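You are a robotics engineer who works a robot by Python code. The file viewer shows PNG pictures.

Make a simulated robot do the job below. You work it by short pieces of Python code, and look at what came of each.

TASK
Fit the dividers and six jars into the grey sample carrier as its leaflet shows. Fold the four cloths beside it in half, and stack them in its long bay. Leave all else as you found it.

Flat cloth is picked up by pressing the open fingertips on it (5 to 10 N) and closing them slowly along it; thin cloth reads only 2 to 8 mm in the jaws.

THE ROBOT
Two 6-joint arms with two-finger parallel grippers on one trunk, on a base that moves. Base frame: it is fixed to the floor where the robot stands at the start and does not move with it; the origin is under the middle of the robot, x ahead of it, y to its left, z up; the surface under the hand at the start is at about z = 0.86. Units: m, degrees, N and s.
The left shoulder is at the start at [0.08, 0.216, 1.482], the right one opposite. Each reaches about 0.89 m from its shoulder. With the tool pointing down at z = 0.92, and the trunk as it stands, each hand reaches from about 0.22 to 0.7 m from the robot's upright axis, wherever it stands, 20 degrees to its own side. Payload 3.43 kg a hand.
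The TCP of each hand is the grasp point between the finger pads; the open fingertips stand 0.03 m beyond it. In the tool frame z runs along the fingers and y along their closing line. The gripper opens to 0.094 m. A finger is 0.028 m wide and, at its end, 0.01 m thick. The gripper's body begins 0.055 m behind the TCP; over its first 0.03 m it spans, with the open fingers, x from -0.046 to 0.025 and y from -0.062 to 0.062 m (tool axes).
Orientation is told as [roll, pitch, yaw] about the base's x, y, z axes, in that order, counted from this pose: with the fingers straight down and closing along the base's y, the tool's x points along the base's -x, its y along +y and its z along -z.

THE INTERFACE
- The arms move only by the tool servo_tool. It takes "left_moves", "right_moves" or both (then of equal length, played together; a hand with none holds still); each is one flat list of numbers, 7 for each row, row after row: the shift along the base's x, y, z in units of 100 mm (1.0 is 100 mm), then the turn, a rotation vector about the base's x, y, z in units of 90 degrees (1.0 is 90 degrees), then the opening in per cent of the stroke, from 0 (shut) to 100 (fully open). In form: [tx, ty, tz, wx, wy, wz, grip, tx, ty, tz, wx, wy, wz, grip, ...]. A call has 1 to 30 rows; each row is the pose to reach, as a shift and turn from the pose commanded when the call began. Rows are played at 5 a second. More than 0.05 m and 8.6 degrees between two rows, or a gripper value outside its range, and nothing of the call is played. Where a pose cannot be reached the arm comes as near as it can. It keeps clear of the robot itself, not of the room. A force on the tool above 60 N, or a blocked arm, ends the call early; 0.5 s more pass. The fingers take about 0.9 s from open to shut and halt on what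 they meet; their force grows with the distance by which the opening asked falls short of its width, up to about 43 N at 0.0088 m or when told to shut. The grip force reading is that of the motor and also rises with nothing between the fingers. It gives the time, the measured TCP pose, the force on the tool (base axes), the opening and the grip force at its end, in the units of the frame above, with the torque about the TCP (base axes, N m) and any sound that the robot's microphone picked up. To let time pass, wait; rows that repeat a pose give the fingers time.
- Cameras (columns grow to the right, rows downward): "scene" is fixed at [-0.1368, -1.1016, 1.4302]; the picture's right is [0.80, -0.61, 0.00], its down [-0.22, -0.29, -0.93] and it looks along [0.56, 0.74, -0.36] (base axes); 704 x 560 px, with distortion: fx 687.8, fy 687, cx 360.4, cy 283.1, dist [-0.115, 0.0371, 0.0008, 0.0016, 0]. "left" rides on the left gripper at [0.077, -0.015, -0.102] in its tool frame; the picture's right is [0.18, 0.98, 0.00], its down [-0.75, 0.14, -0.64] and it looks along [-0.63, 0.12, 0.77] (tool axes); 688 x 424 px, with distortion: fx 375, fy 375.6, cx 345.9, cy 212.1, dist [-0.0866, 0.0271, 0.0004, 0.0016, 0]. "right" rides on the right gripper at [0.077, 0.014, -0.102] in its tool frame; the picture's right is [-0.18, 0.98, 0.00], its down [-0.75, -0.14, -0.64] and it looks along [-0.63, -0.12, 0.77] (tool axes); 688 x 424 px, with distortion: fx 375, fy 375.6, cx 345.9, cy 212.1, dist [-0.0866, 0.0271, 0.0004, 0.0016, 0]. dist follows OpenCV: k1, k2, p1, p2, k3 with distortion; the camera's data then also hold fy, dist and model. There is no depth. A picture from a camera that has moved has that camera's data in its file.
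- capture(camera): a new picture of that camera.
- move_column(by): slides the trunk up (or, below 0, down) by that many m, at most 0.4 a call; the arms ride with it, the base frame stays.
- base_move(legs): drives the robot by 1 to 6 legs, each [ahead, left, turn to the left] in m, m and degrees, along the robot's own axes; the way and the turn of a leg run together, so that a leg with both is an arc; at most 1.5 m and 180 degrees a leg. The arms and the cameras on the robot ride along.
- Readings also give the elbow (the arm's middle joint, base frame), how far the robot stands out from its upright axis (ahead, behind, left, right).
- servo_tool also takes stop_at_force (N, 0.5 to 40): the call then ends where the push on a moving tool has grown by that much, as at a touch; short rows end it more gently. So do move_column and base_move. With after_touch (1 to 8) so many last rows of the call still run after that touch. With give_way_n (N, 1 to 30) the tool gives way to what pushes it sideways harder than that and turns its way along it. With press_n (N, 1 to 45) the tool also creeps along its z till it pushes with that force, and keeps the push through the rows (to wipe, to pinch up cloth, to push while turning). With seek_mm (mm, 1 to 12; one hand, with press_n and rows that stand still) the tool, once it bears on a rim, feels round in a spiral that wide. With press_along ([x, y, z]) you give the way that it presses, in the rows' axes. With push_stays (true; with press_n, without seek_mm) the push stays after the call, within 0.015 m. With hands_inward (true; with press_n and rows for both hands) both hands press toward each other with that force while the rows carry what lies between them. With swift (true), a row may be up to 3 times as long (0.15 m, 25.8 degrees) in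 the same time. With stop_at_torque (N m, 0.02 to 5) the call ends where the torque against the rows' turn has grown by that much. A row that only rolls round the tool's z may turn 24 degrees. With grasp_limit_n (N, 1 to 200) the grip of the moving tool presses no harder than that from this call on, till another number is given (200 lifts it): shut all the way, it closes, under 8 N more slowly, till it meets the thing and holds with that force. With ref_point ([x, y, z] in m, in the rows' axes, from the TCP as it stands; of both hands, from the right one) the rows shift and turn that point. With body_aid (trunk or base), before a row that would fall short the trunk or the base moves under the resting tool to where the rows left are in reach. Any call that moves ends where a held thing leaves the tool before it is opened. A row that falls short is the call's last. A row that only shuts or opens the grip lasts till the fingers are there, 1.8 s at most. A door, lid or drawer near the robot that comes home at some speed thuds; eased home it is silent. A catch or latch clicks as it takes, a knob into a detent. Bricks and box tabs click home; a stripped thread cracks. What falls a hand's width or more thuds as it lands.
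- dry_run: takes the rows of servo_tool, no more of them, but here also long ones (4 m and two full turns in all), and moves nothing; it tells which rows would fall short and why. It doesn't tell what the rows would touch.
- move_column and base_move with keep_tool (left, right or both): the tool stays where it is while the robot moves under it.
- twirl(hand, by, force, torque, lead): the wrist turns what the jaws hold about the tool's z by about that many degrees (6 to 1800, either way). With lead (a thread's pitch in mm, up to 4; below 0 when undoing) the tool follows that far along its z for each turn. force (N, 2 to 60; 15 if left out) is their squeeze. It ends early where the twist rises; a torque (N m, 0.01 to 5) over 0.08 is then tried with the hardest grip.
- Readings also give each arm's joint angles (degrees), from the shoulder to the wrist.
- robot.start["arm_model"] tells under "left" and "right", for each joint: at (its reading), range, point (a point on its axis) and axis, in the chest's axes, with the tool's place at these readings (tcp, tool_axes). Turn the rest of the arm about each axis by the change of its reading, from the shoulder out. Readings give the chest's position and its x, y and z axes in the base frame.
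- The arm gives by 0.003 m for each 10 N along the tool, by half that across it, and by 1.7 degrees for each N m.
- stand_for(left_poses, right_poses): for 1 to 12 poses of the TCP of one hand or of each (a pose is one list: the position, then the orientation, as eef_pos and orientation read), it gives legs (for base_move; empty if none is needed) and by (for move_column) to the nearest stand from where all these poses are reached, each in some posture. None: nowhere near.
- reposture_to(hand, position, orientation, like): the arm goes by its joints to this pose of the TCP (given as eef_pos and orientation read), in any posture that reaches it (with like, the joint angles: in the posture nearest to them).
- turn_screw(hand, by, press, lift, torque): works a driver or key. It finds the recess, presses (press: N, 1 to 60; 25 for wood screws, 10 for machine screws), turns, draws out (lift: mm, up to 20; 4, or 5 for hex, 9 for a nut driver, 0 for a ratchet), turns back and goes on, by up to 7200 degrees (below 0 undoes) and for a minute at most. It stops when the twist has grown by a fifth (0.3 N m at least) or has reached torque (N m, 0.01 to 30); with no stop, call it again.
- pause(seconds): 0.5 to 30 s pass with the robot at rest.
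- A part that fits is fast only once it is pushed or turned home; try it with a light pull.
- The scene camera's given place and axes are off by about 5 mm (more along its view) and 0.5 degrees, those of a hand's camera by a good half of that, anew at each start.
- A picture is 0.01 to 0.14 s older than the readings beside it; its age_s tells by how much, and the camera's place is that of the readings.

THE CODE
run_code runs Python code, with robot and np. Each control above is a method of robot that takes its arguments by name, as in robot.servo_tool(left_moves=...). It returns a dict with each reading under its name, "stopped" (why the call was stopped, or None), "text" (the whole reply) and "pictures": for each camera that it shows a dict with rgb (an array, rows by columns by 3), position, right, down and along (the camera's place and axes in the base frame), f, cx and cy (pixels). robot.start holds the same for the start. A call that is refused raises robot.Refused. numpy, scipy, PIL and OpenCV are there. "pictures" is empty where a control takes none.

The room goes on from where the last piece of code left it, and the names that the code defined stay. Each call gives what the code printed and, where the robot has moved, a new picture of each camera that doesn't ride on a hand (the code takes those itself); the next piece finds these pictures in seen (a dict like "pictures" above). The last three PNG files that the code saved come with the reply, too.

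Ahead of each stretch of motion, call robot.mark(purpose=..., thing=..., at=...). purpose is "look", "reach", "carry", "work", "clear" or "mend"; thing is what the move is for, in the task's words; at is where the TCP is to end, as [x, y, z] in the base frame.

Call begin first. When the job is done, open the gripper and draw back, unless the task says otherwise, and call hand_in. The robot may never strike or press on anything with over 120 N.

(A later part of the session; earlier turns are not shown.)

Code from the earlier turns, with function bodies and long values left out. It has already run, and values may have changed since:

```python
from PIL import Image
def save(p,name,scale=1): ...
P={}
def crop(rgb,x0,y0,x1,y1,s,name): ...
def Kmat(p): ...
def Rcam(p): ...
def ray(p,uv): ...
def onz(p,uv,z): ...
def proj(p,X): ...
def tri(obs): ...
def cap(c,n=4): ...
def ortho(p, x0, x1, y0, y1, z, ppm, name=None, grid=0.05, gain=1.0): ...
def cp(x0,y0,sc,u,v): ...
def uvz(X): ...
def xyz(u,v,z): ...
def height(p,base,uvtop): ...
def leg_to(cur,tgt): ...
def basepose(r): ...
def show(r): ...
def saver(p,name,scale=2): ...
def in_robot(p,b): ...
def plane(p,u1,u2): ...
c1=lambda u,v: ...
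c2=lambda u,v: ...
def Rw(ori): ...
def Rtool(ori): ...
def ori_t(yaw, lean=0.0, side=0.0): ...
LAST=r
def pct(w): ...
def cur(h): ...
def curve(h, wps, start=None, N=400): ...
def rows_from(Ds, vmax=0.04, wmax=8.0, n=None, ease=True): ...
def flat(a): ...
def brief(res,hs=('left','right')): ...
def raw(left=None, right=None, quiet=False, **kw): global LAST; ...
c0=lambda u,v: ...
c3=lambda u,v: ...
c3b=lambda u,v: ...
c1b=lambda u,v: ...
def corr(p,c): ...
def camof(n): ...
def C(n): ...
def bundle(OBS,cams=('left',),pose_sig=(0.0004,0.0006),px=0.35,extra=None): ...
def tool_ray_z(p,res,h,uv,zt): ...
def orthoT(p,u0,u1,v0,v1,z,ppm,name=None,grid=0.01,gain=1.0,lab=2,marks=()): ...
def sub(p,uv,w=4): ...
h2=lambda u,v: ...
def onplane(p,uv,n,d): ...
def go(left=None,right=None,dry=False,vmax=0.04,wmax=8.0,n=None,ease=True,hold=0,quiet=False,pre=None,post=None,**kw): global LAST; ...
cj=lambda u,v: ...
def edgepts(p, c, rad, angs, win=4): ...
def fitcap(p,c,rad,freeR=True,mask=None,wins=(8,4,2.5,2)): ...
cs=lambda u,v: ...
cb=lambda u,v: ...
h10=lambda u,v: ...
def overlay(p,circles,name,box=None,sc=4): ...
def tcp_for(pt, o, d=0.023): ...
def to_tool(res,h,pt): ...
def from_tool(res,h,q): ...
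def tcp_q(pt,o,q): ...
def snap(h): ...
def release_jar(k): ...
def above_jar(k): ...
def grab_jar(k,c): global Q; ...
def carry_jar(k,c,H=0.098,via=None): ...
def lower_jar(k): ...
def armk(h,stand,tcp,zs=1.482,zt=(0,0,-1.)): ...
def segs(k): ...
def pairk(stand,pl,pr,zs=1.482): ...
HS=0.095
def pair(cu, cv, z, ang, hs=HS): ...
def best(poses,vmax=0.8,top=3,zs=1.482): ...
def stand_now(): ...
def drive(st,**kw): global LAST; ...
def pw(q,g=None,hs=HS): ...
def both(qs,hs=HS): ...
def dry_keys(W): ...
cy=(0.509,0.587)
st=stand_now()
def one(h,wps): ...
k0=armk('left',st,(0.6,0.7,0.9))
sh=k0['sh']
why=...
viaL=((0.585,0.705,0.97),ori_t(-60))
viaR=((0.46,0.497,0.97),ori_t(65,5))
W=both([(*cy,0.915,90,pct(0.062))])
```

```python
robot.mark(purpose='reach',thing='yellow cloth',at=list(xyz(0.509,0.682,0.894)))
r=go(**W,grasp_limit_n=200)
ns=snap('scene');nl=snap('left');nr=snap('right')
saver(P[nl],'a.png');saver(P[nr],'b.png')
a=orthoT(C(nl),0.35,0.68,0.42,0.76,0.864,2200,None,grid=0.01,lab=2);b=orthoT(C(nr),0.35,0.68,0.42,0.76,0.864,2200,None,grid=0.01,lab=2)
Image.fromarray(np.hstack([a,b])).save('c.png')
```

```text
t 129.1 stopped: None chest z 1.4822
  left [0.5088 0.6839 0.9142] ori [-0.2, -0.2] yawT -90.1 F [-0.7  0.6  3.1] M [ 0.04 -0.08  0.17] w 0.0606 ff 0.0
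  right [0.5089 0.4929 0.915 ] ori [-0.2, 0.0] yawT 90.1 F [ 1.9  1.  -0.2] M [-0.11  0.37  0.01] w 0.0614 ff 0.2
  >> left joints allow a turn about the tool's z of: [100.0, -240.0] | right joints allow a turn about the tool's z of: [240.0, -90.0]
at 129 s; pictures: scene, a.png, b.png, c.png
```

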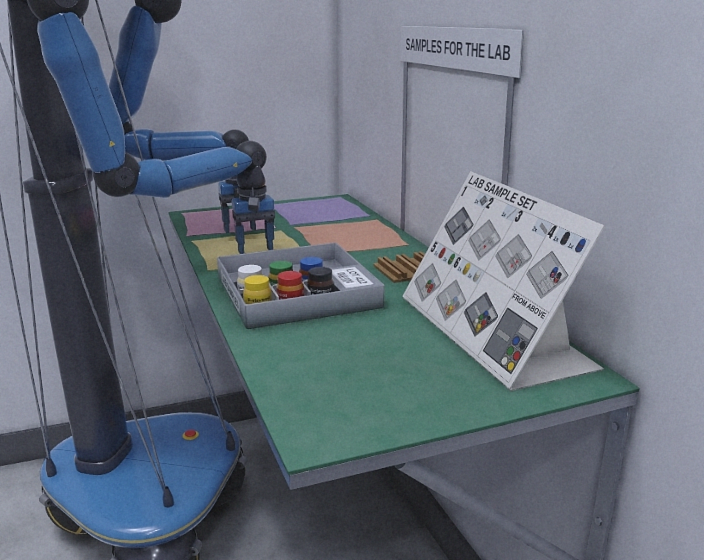

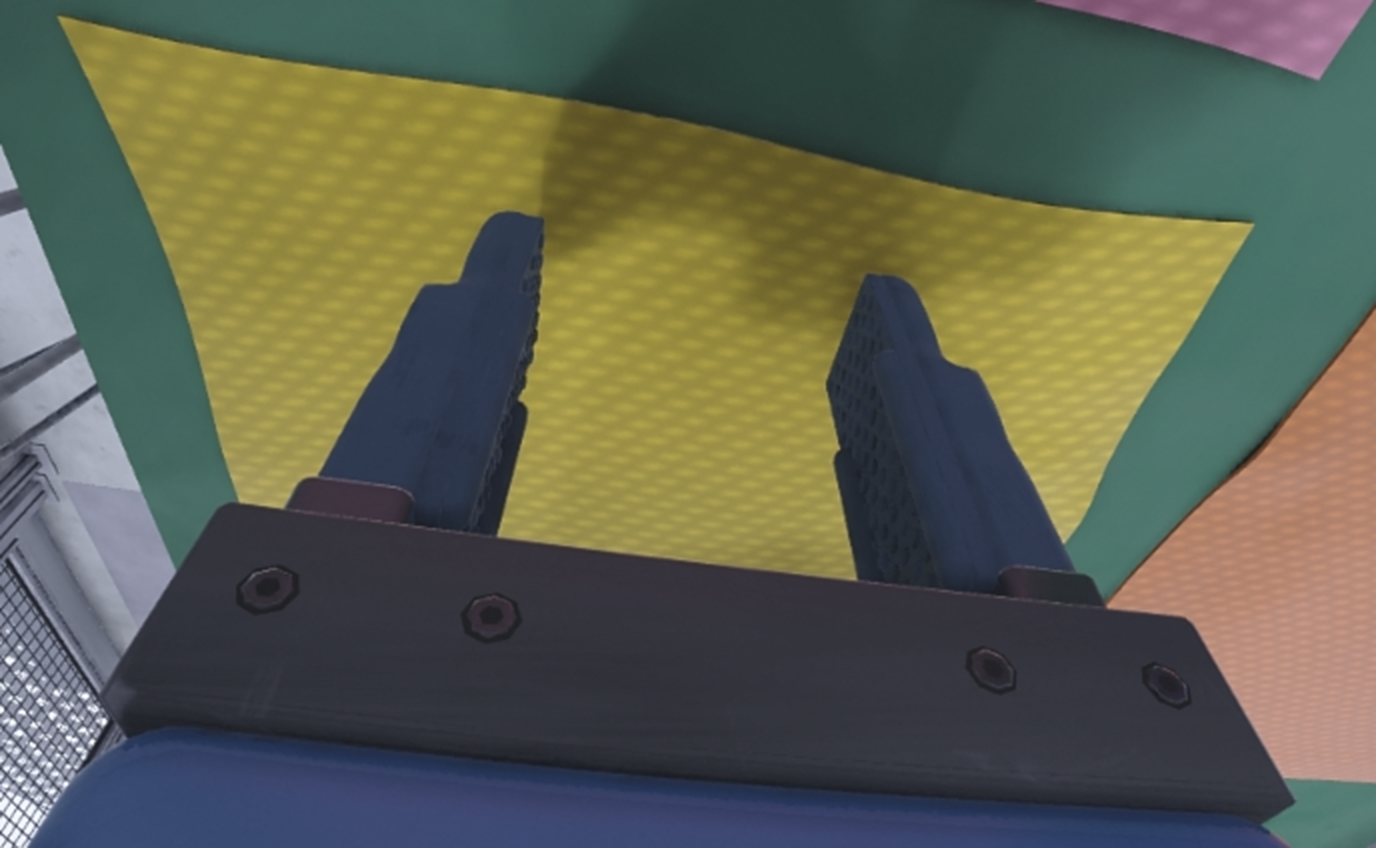

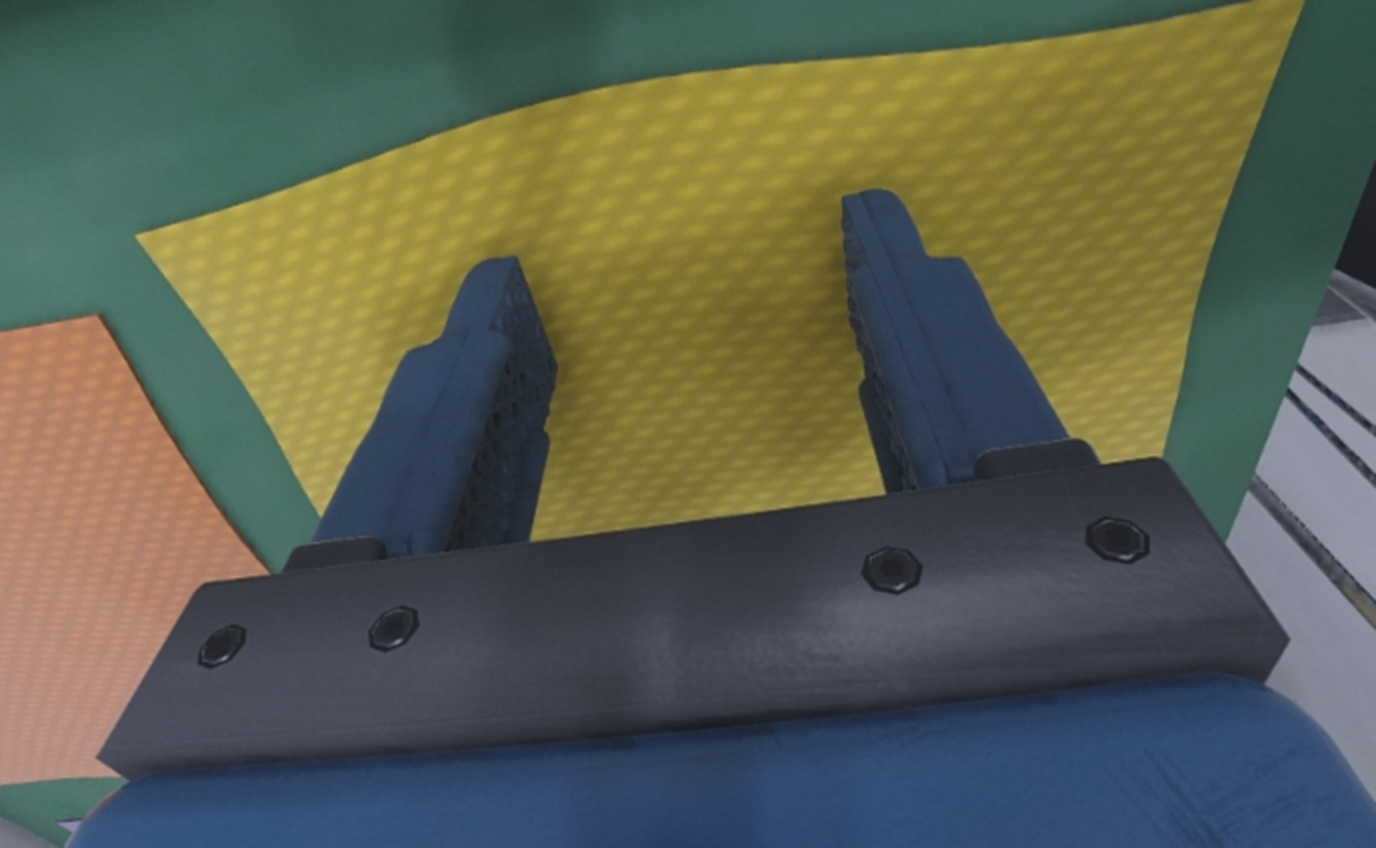

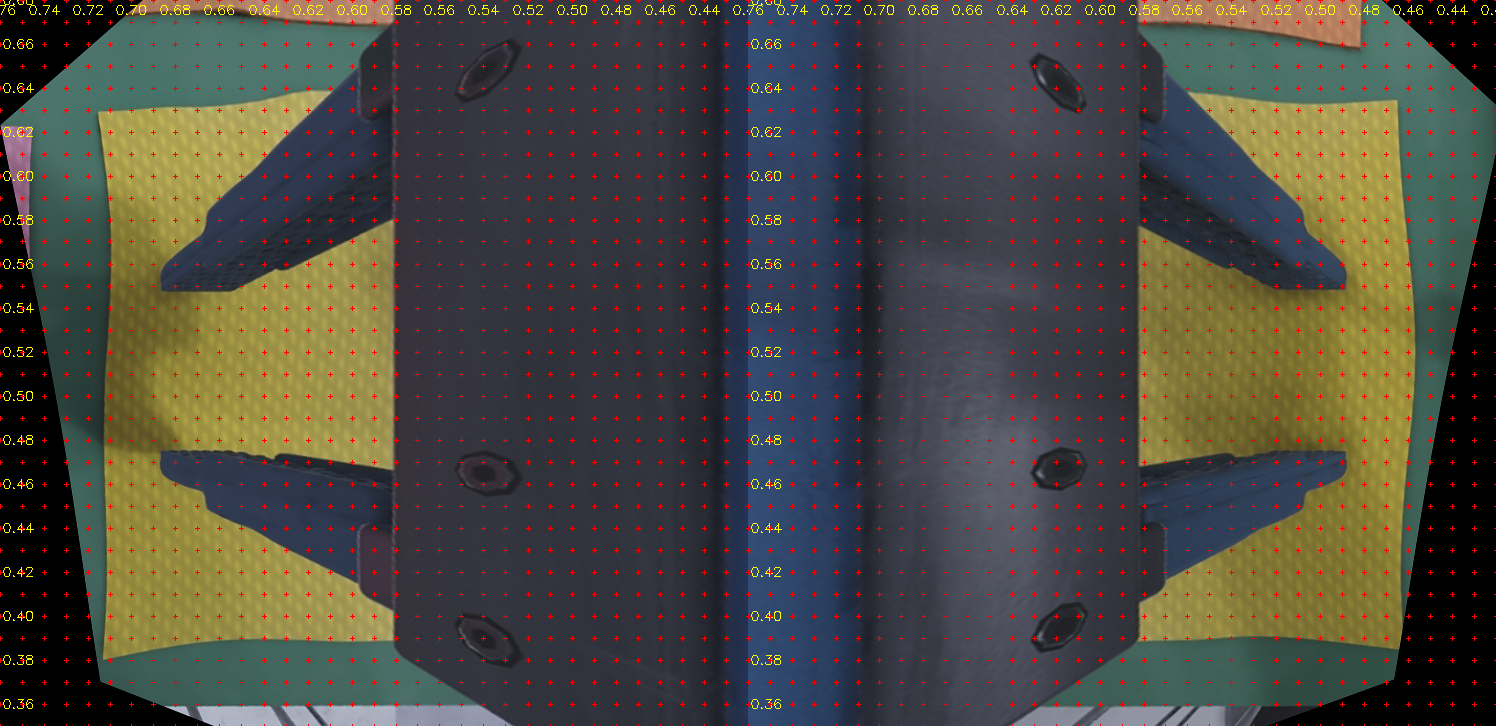

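```python
r=go(left=[((0.5085,0.682,0.897),ori_t(-90))],right=[((0.5105,0.491,0.897),ori_t(90))],vmax=0.012)
def pinch(w0=0.062,press=8,nclose=9,still=5):
    g=[pct(w0)]*still+[pct(w) for w in np.linspace(w0,0.016,nclose+1)[1:]]+[0,0,0]
    rows=[[0,0,0,x] for x in g]
    return raw(left=rows,right=rows,press_n=press)
robot.mark(purpose='work',thing='yellow cloth',at=list(xyz(0.509,0.682,0.892)))
r=pinch()
ns=snap('scene');nl=snap('left');nr=snap('right')
saver(P[nl],'a.png');saver(P[nr],'b.png');crop(P[ns]['rgb'],160,170,340,290,7,'c.png')
```

```text
t 130.1 stopped: None chest z 1.4822
  left [0.5088 0.6818 0.8969] ori [-0.1, 0.3] yawT -90.1 F [-1.4  0.3  3.1] M [ 0.03 -0.24  0.1 ] w 0.0606 ff 0.0
  right [0.5111 0.4915 0.8975] ori [-0.2, 0.0] yawT 90.0 F [2.3 1.  1. ] M [-0.16  0.46  0.01] w 0.0614 ff 0.1
  >> left joints allow a turn about the tool's z of: [100.0, -230.0] | right joints allow a turn about the tool's z of: [240.0, -90.0]
t 136.4 stopped: None chest z 1.4822
  left [0.5081 0.6813 0.8913] ori [0.2, 0.2] yawT -89.6 F [-2.4  0.4  6.8] M [ 0.02 -0.13  0.01] w 0.0023 ff 38.7
  right [0.5116 0.4921 0.8915] ori [0.0, -0.1] yawT 89.8 F [1.9 3.8 9.6] M [-0.57  0.37  0.2 ] w 0.0023 ff 42.6
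  >> left joints allow a turn about the tool's z of: [100.0, -230.0] | right joints allow a turn about the tool's z of: [240.0, -90.0]
at 136 s; pictures: scene, a.png, b.png, c.png
```

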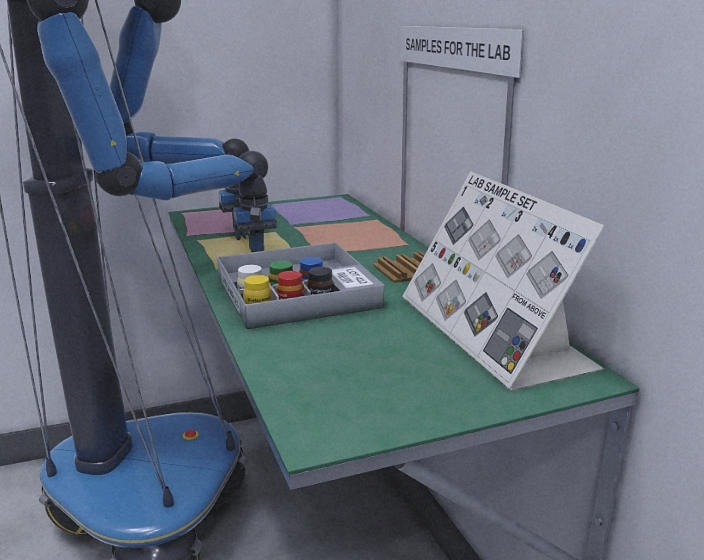

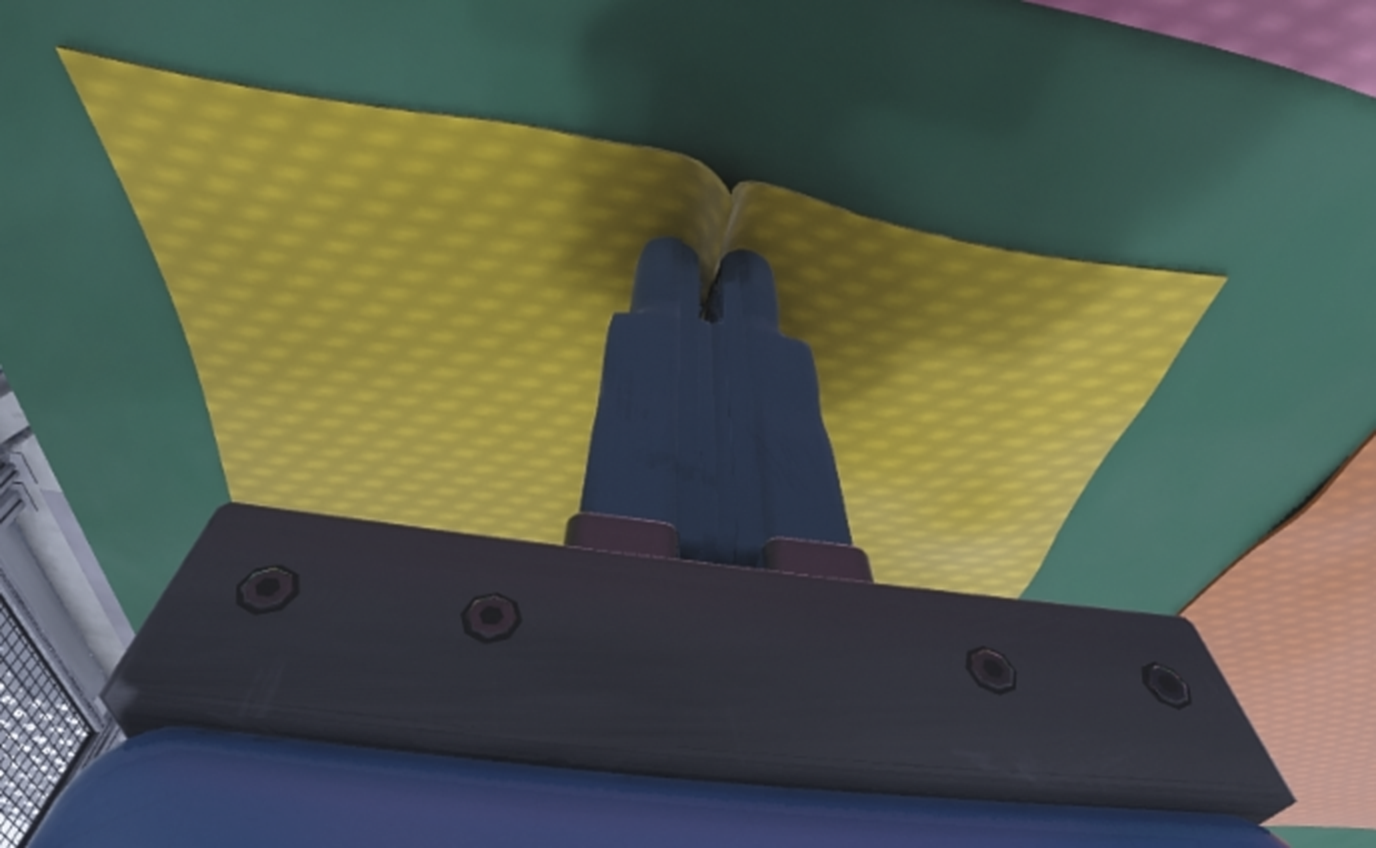

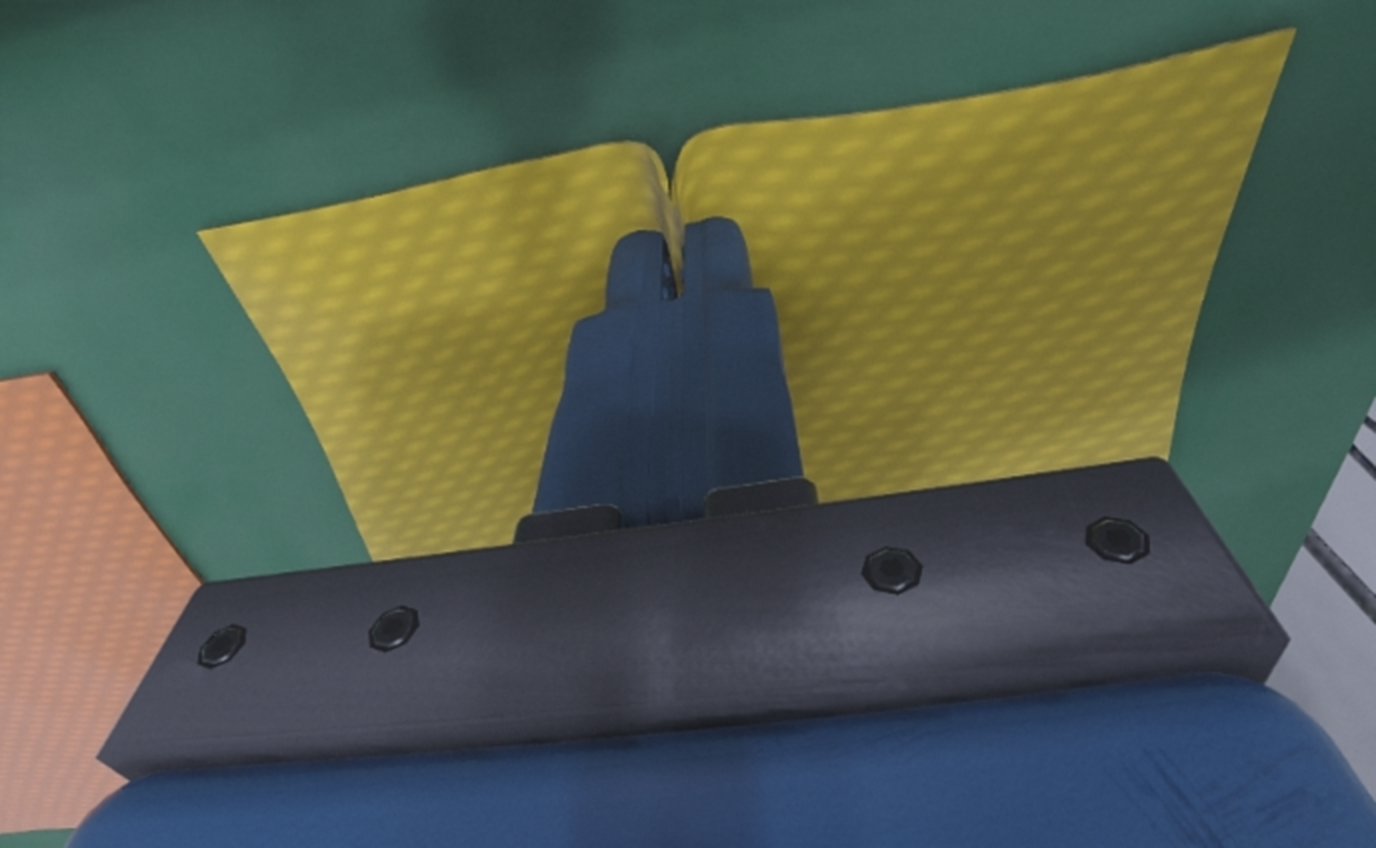

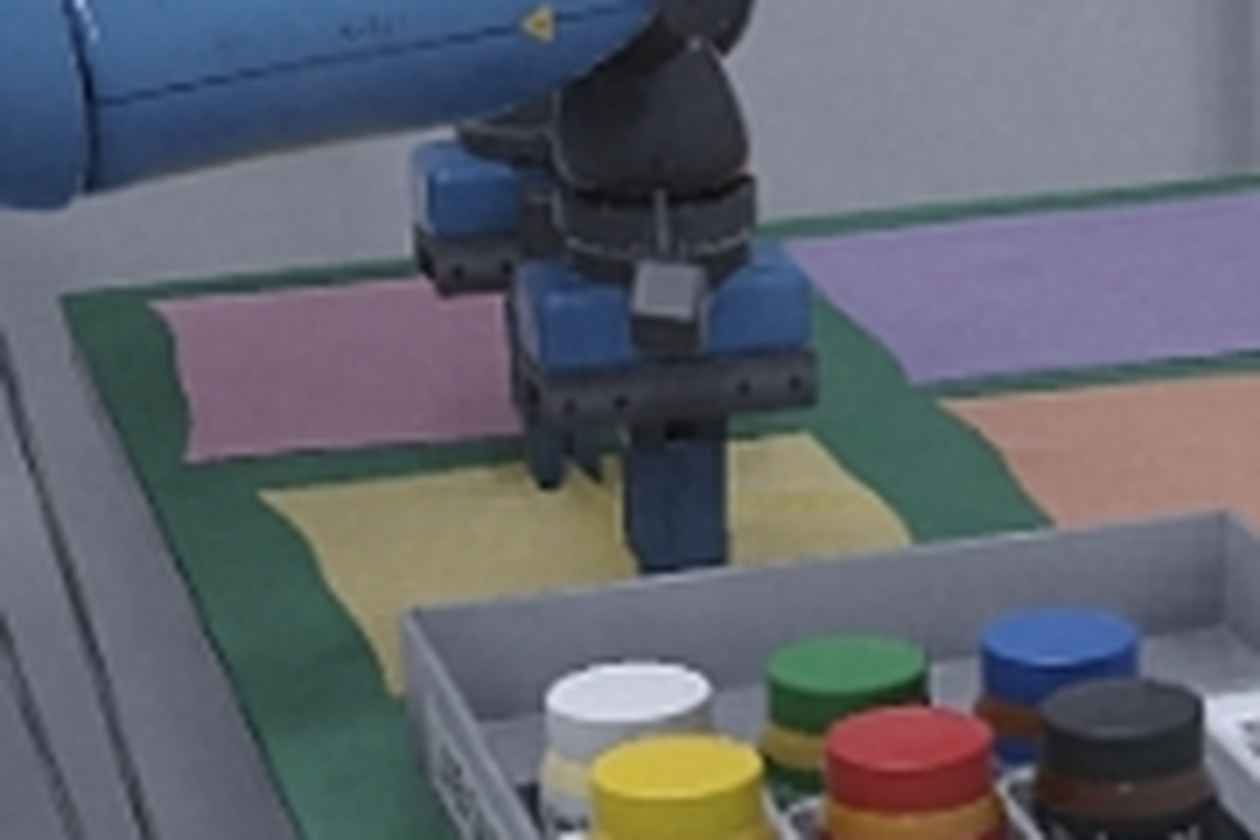

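```python
for n,qs in ((nl,[(57,46),(1229,277)]),(nr,[(197,232),(1296,28)])):
    print([uvz(onz(C(n),h2(*q),0.8635)) for q in qs])
robot.mark(purpose='work',thing='yellow cloth',at=list(xyz(0.509,0.682,1.007)))
r=go(left=[((0.5085,0.6815,1.009),ori_t(-90))],right=[((0.511,0.492,1.009),ori_t(90))],vmax=0.016)
ns=snap('scene');nl=snap('left');nr=snap('right')
saver(P[nl],'a.png');saver(P[nr],'b.png');crop(P[ns]['rgb'],160,150,340,290,7,'c.png')
```

```text
[array([0.3949, 0.7119, 0.8635]), array([0.6116, 0.7091, 0.8635])]
[array([0.6027, 0.4589, 0.8635]), array([0.4035, 0.4612, 0.8635])]
t 138.5 stopped: None chest z 1.4822
  left [0.5089 0.6811 1.0077] ori [0.2, 0.0] yawT -90.1 F [-1.2 -1.9  1.3] M [ 0.14 -0.27  0.06] w 0.0023 ff 38.5
  right [0.51   0.4916 1.0051] ori [0.4, 0.1] yawT 90.3 F [2.9 0.5 0.9] M [-0.02  0.61  0.14] w 0.0023 ff 41.9
  >> left joints allow a turn about the tool's z of: [100.0, -240.0] | right joints allow a turn about the tool's z of: [240.0, -90.0]
at 140 s; pictures: scene, a.png, b.png, c.png
```

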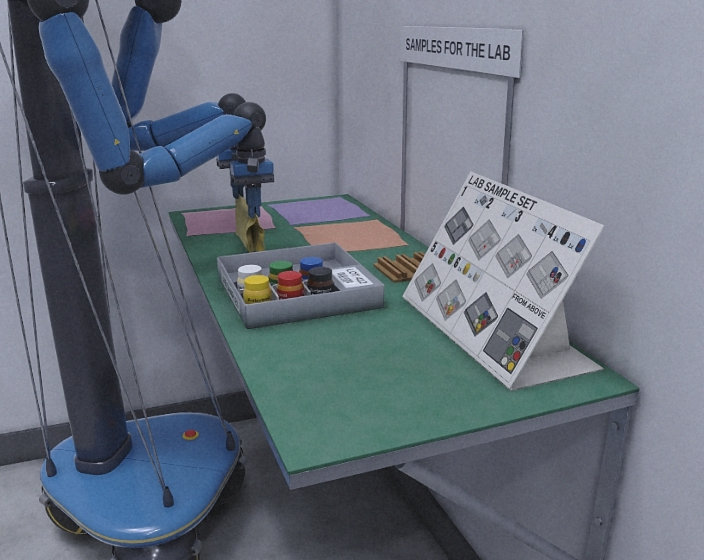

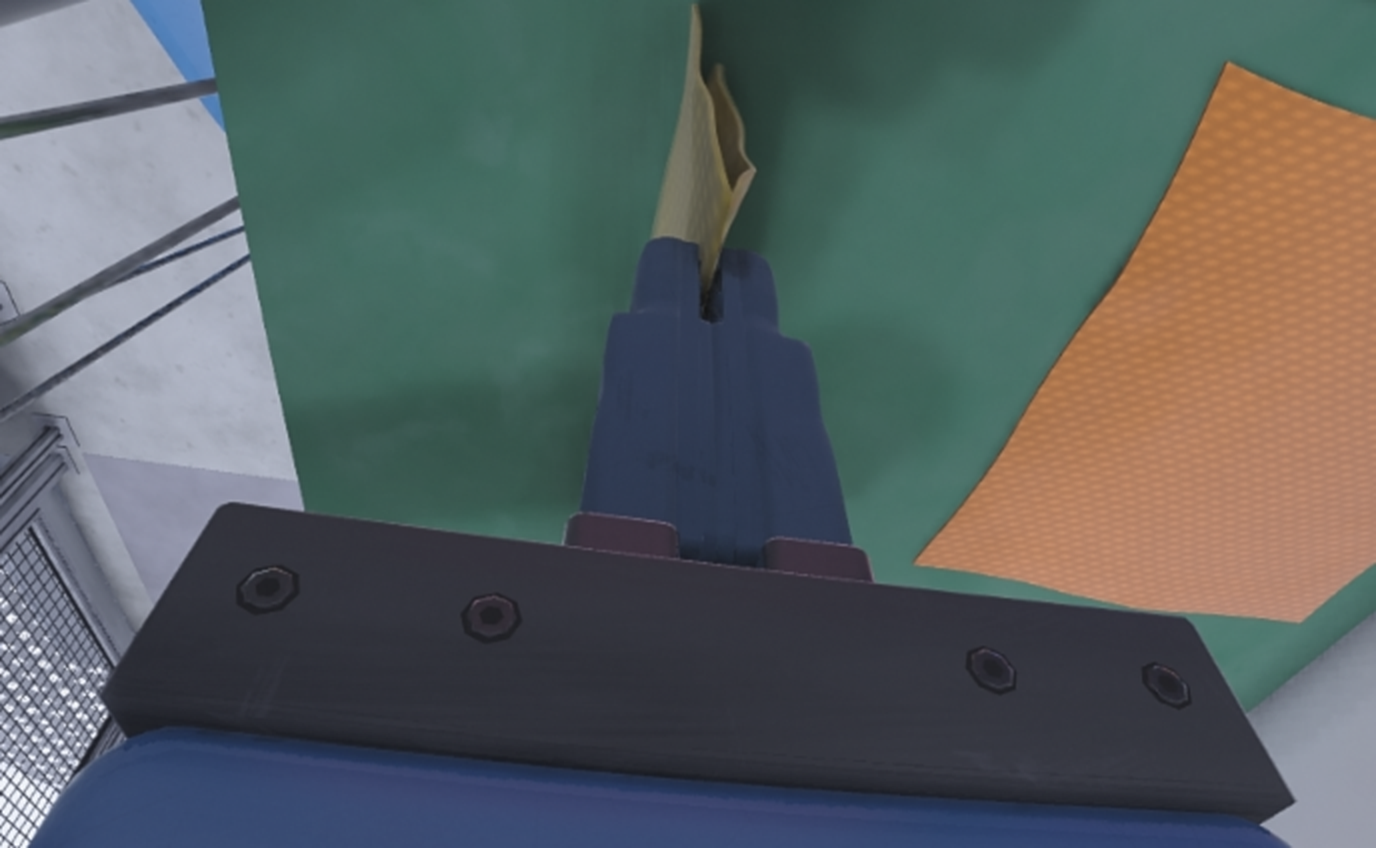

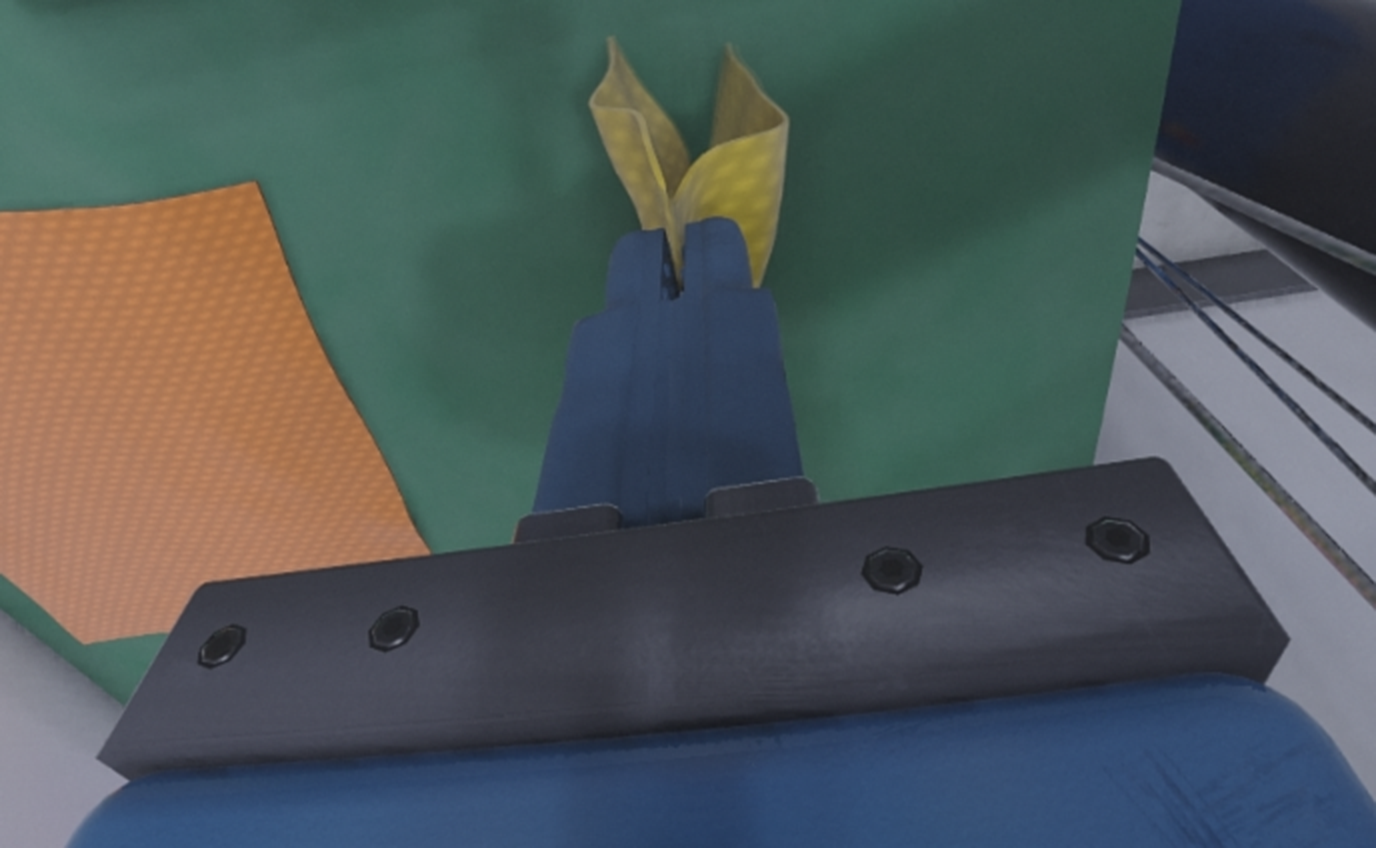

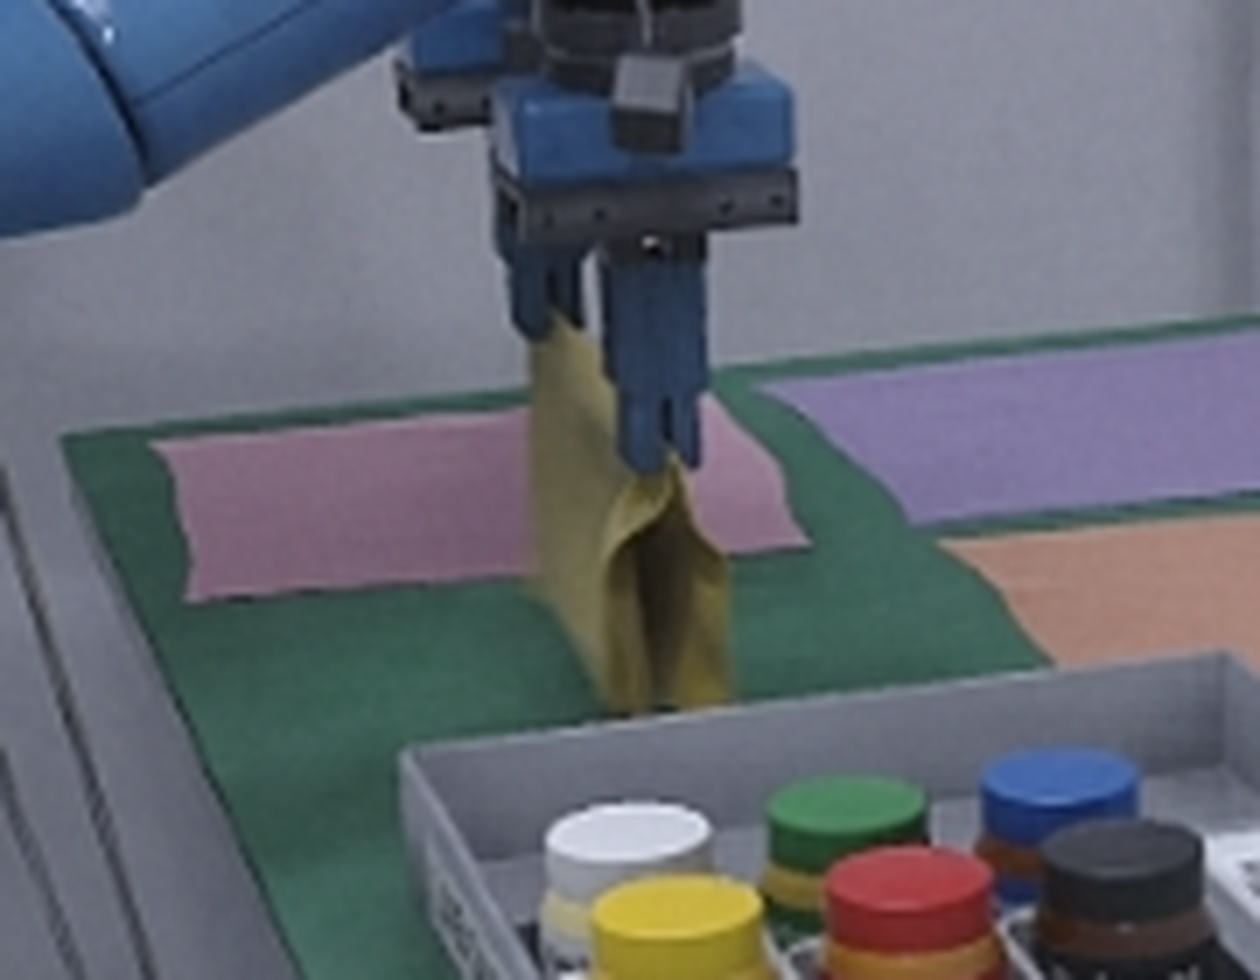

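```python
def now_pair():
    a=uvz(LAST['left_eef_pos']);b=uvz(LAST['right_eef_pos']);d=a-b
    return (a+b)/2,np.degrees(np.arctan2(d[1],d[0])),np.hypot(d[0],d[1])/2
c0_,a0_,hs=now_pair();print(c0_,a0_,hs)
qs=[]
for i,a in enumerate(np.linspace(90,0,7)[1:]):
    f=(i+1)/6
    qs.append((0.51+(0.54-0.51)*f**1.3,0.586+(0.455-0.586)*f,1.009,a))
qs+=[(0.546,0.405,1.005,0),(0.546,0.365,0.984,0),(0.546,0.335,0.955,0)]
W=both(qs,hs)
d=go(**W,dry=True,vmax=0.022,wmax=7)
robot.mark(purpose='carry',thing='yellow cloth',at=list(xyz(0.641,0.277,0.905)))
if 'every row is in reach' in d['text']:
    r=go(**W,vmax=0.022,wmax=7)
    ns=snap('scene');nl=snap('left');nr=snap('right')
    saver(P[nl],'a.png');saver(P[nr],'b.png');crop(P[ns]['rgb'],190,180,370,300,7,'c.png')
```

```text
[0.5095 0.5864 1.0064] 90.34214488366473 0.09475131925202944
21 rows; every row is in reach
t 145.1 stopped: None chest z 1.4822
  left [0.6411 0.3357 0.9545] ori [-0.2, -0.1] yawT 179.9 F [-3.  -0.9  2.7] M [ 0.17 -0.29  0.05] w 0.0023 ff 38.2
  right [0.4515 0.3349 0.9546] ori [-0.3, -0.2] yawT -0.1 F [ 1.6 -0.6  0.2] M [0.1 0.1 0.1] w 0.0023 ff 42.1
  >> left joints allow a turn about the tool's z of: [40.0, -290.0] | right joints allow a turn about the tool's z of: [180.0, -160.0]
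at 145 s; pictures: scene, a.png, b.png, c.png
```

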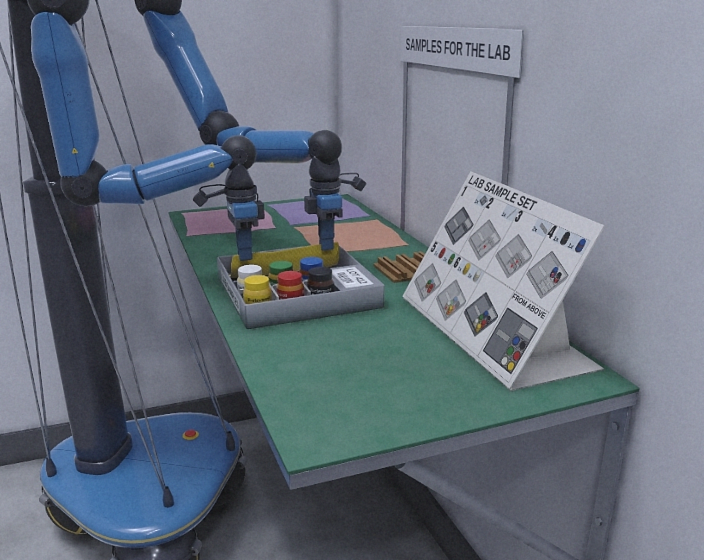

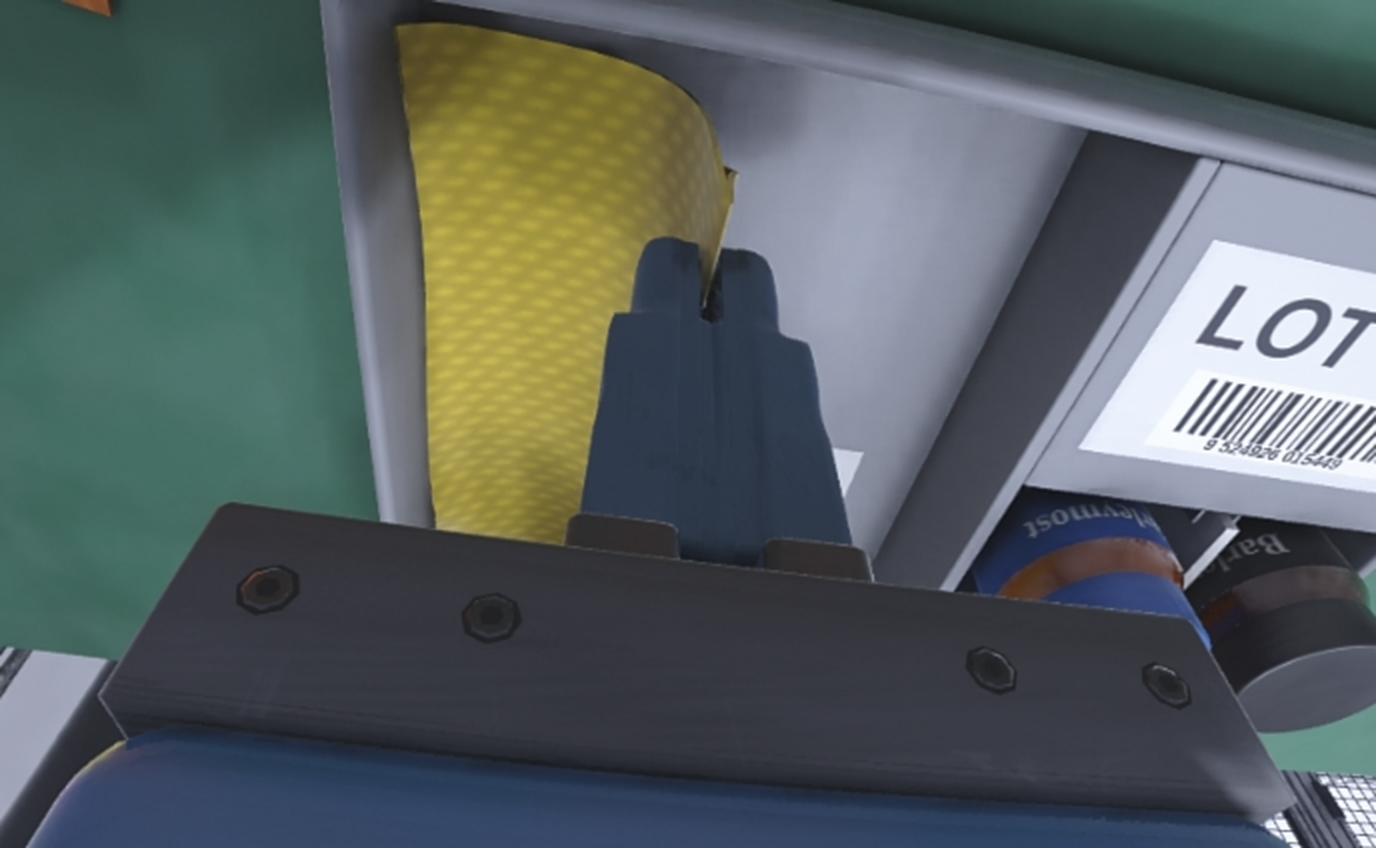

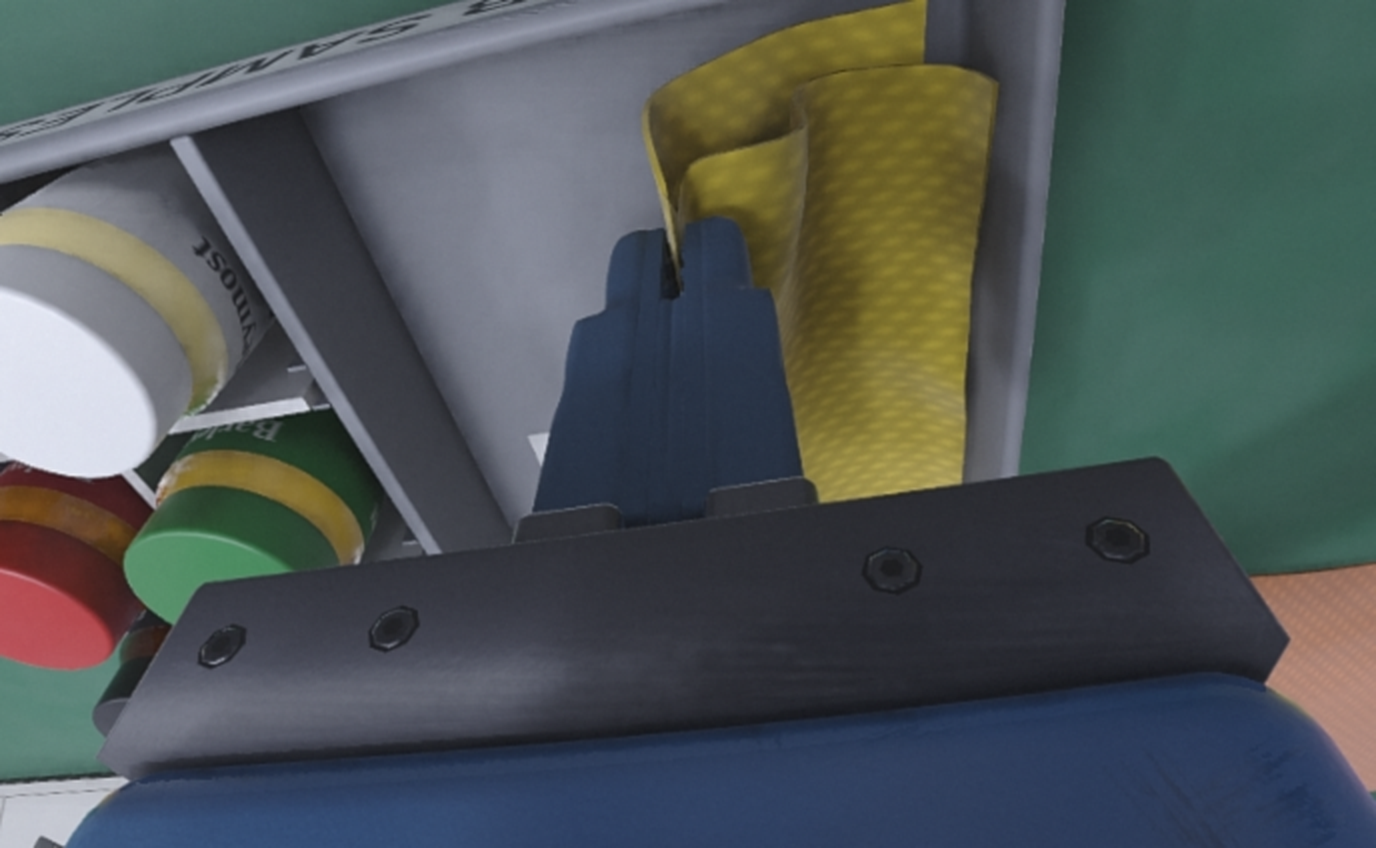

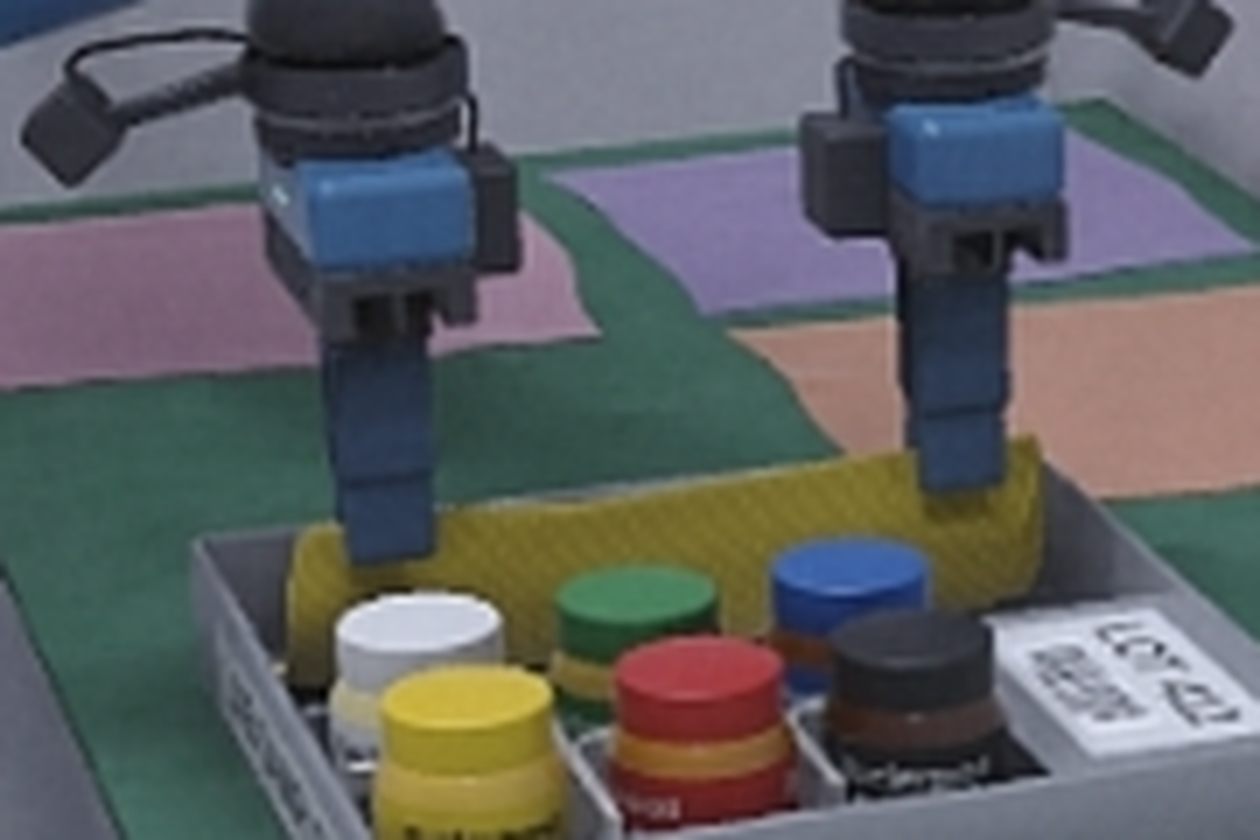

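```python
W=both([(0.546,0.30,0.928,0),(0.546,0.274,0.906,0)],hs)
d=go(**W,dry=True,vmax=0.014)
if 'every row is in reach' in d['text']:
    r=go(**W,vmax=0.014)
    ns=snap('scene');nl=snap('left');nr=snap('right')
    saver(P[nl],'a.png');saver(P[nr],'b.png')
    a=orthoT(C(nl),0.39,0.70,0.2,0.44,0.873,3000,None,grid=0.01,lab=2);b=orthoT(C(nr),0.39,0.70,0.2,0.44,0.873,3000,None,grid=0.01,lab=2)
    Image.fromarray(np.hstack([a,b])).save('c.png')
```

```text
7 rows; every row is in reach
t 146.9 stopped: None chest z 1.4823
  left [0.6404 0.2735 0.9062] ori [-0.4, -0.1] yawT 179.9 F [-1.6  0.3  2. ] M [-0.03 -0.12  0.14] w 0.0023 ff 38.3
  right [0.4515 0.2734 0.9072] ori [-0.1, 0.2] yawT 0.0 F [3.1 0.4 1. ] M [-0.2   0.36  0.08] w 0.0023 ff 41.5
  >> left joints allow a turn about the tool's z of: [50.0, -290.0] | right joints allow a turn about the tool's z of: [190.0, -150.0]
at 147 s; pictures: scene, a.png, b.png, c.png
```

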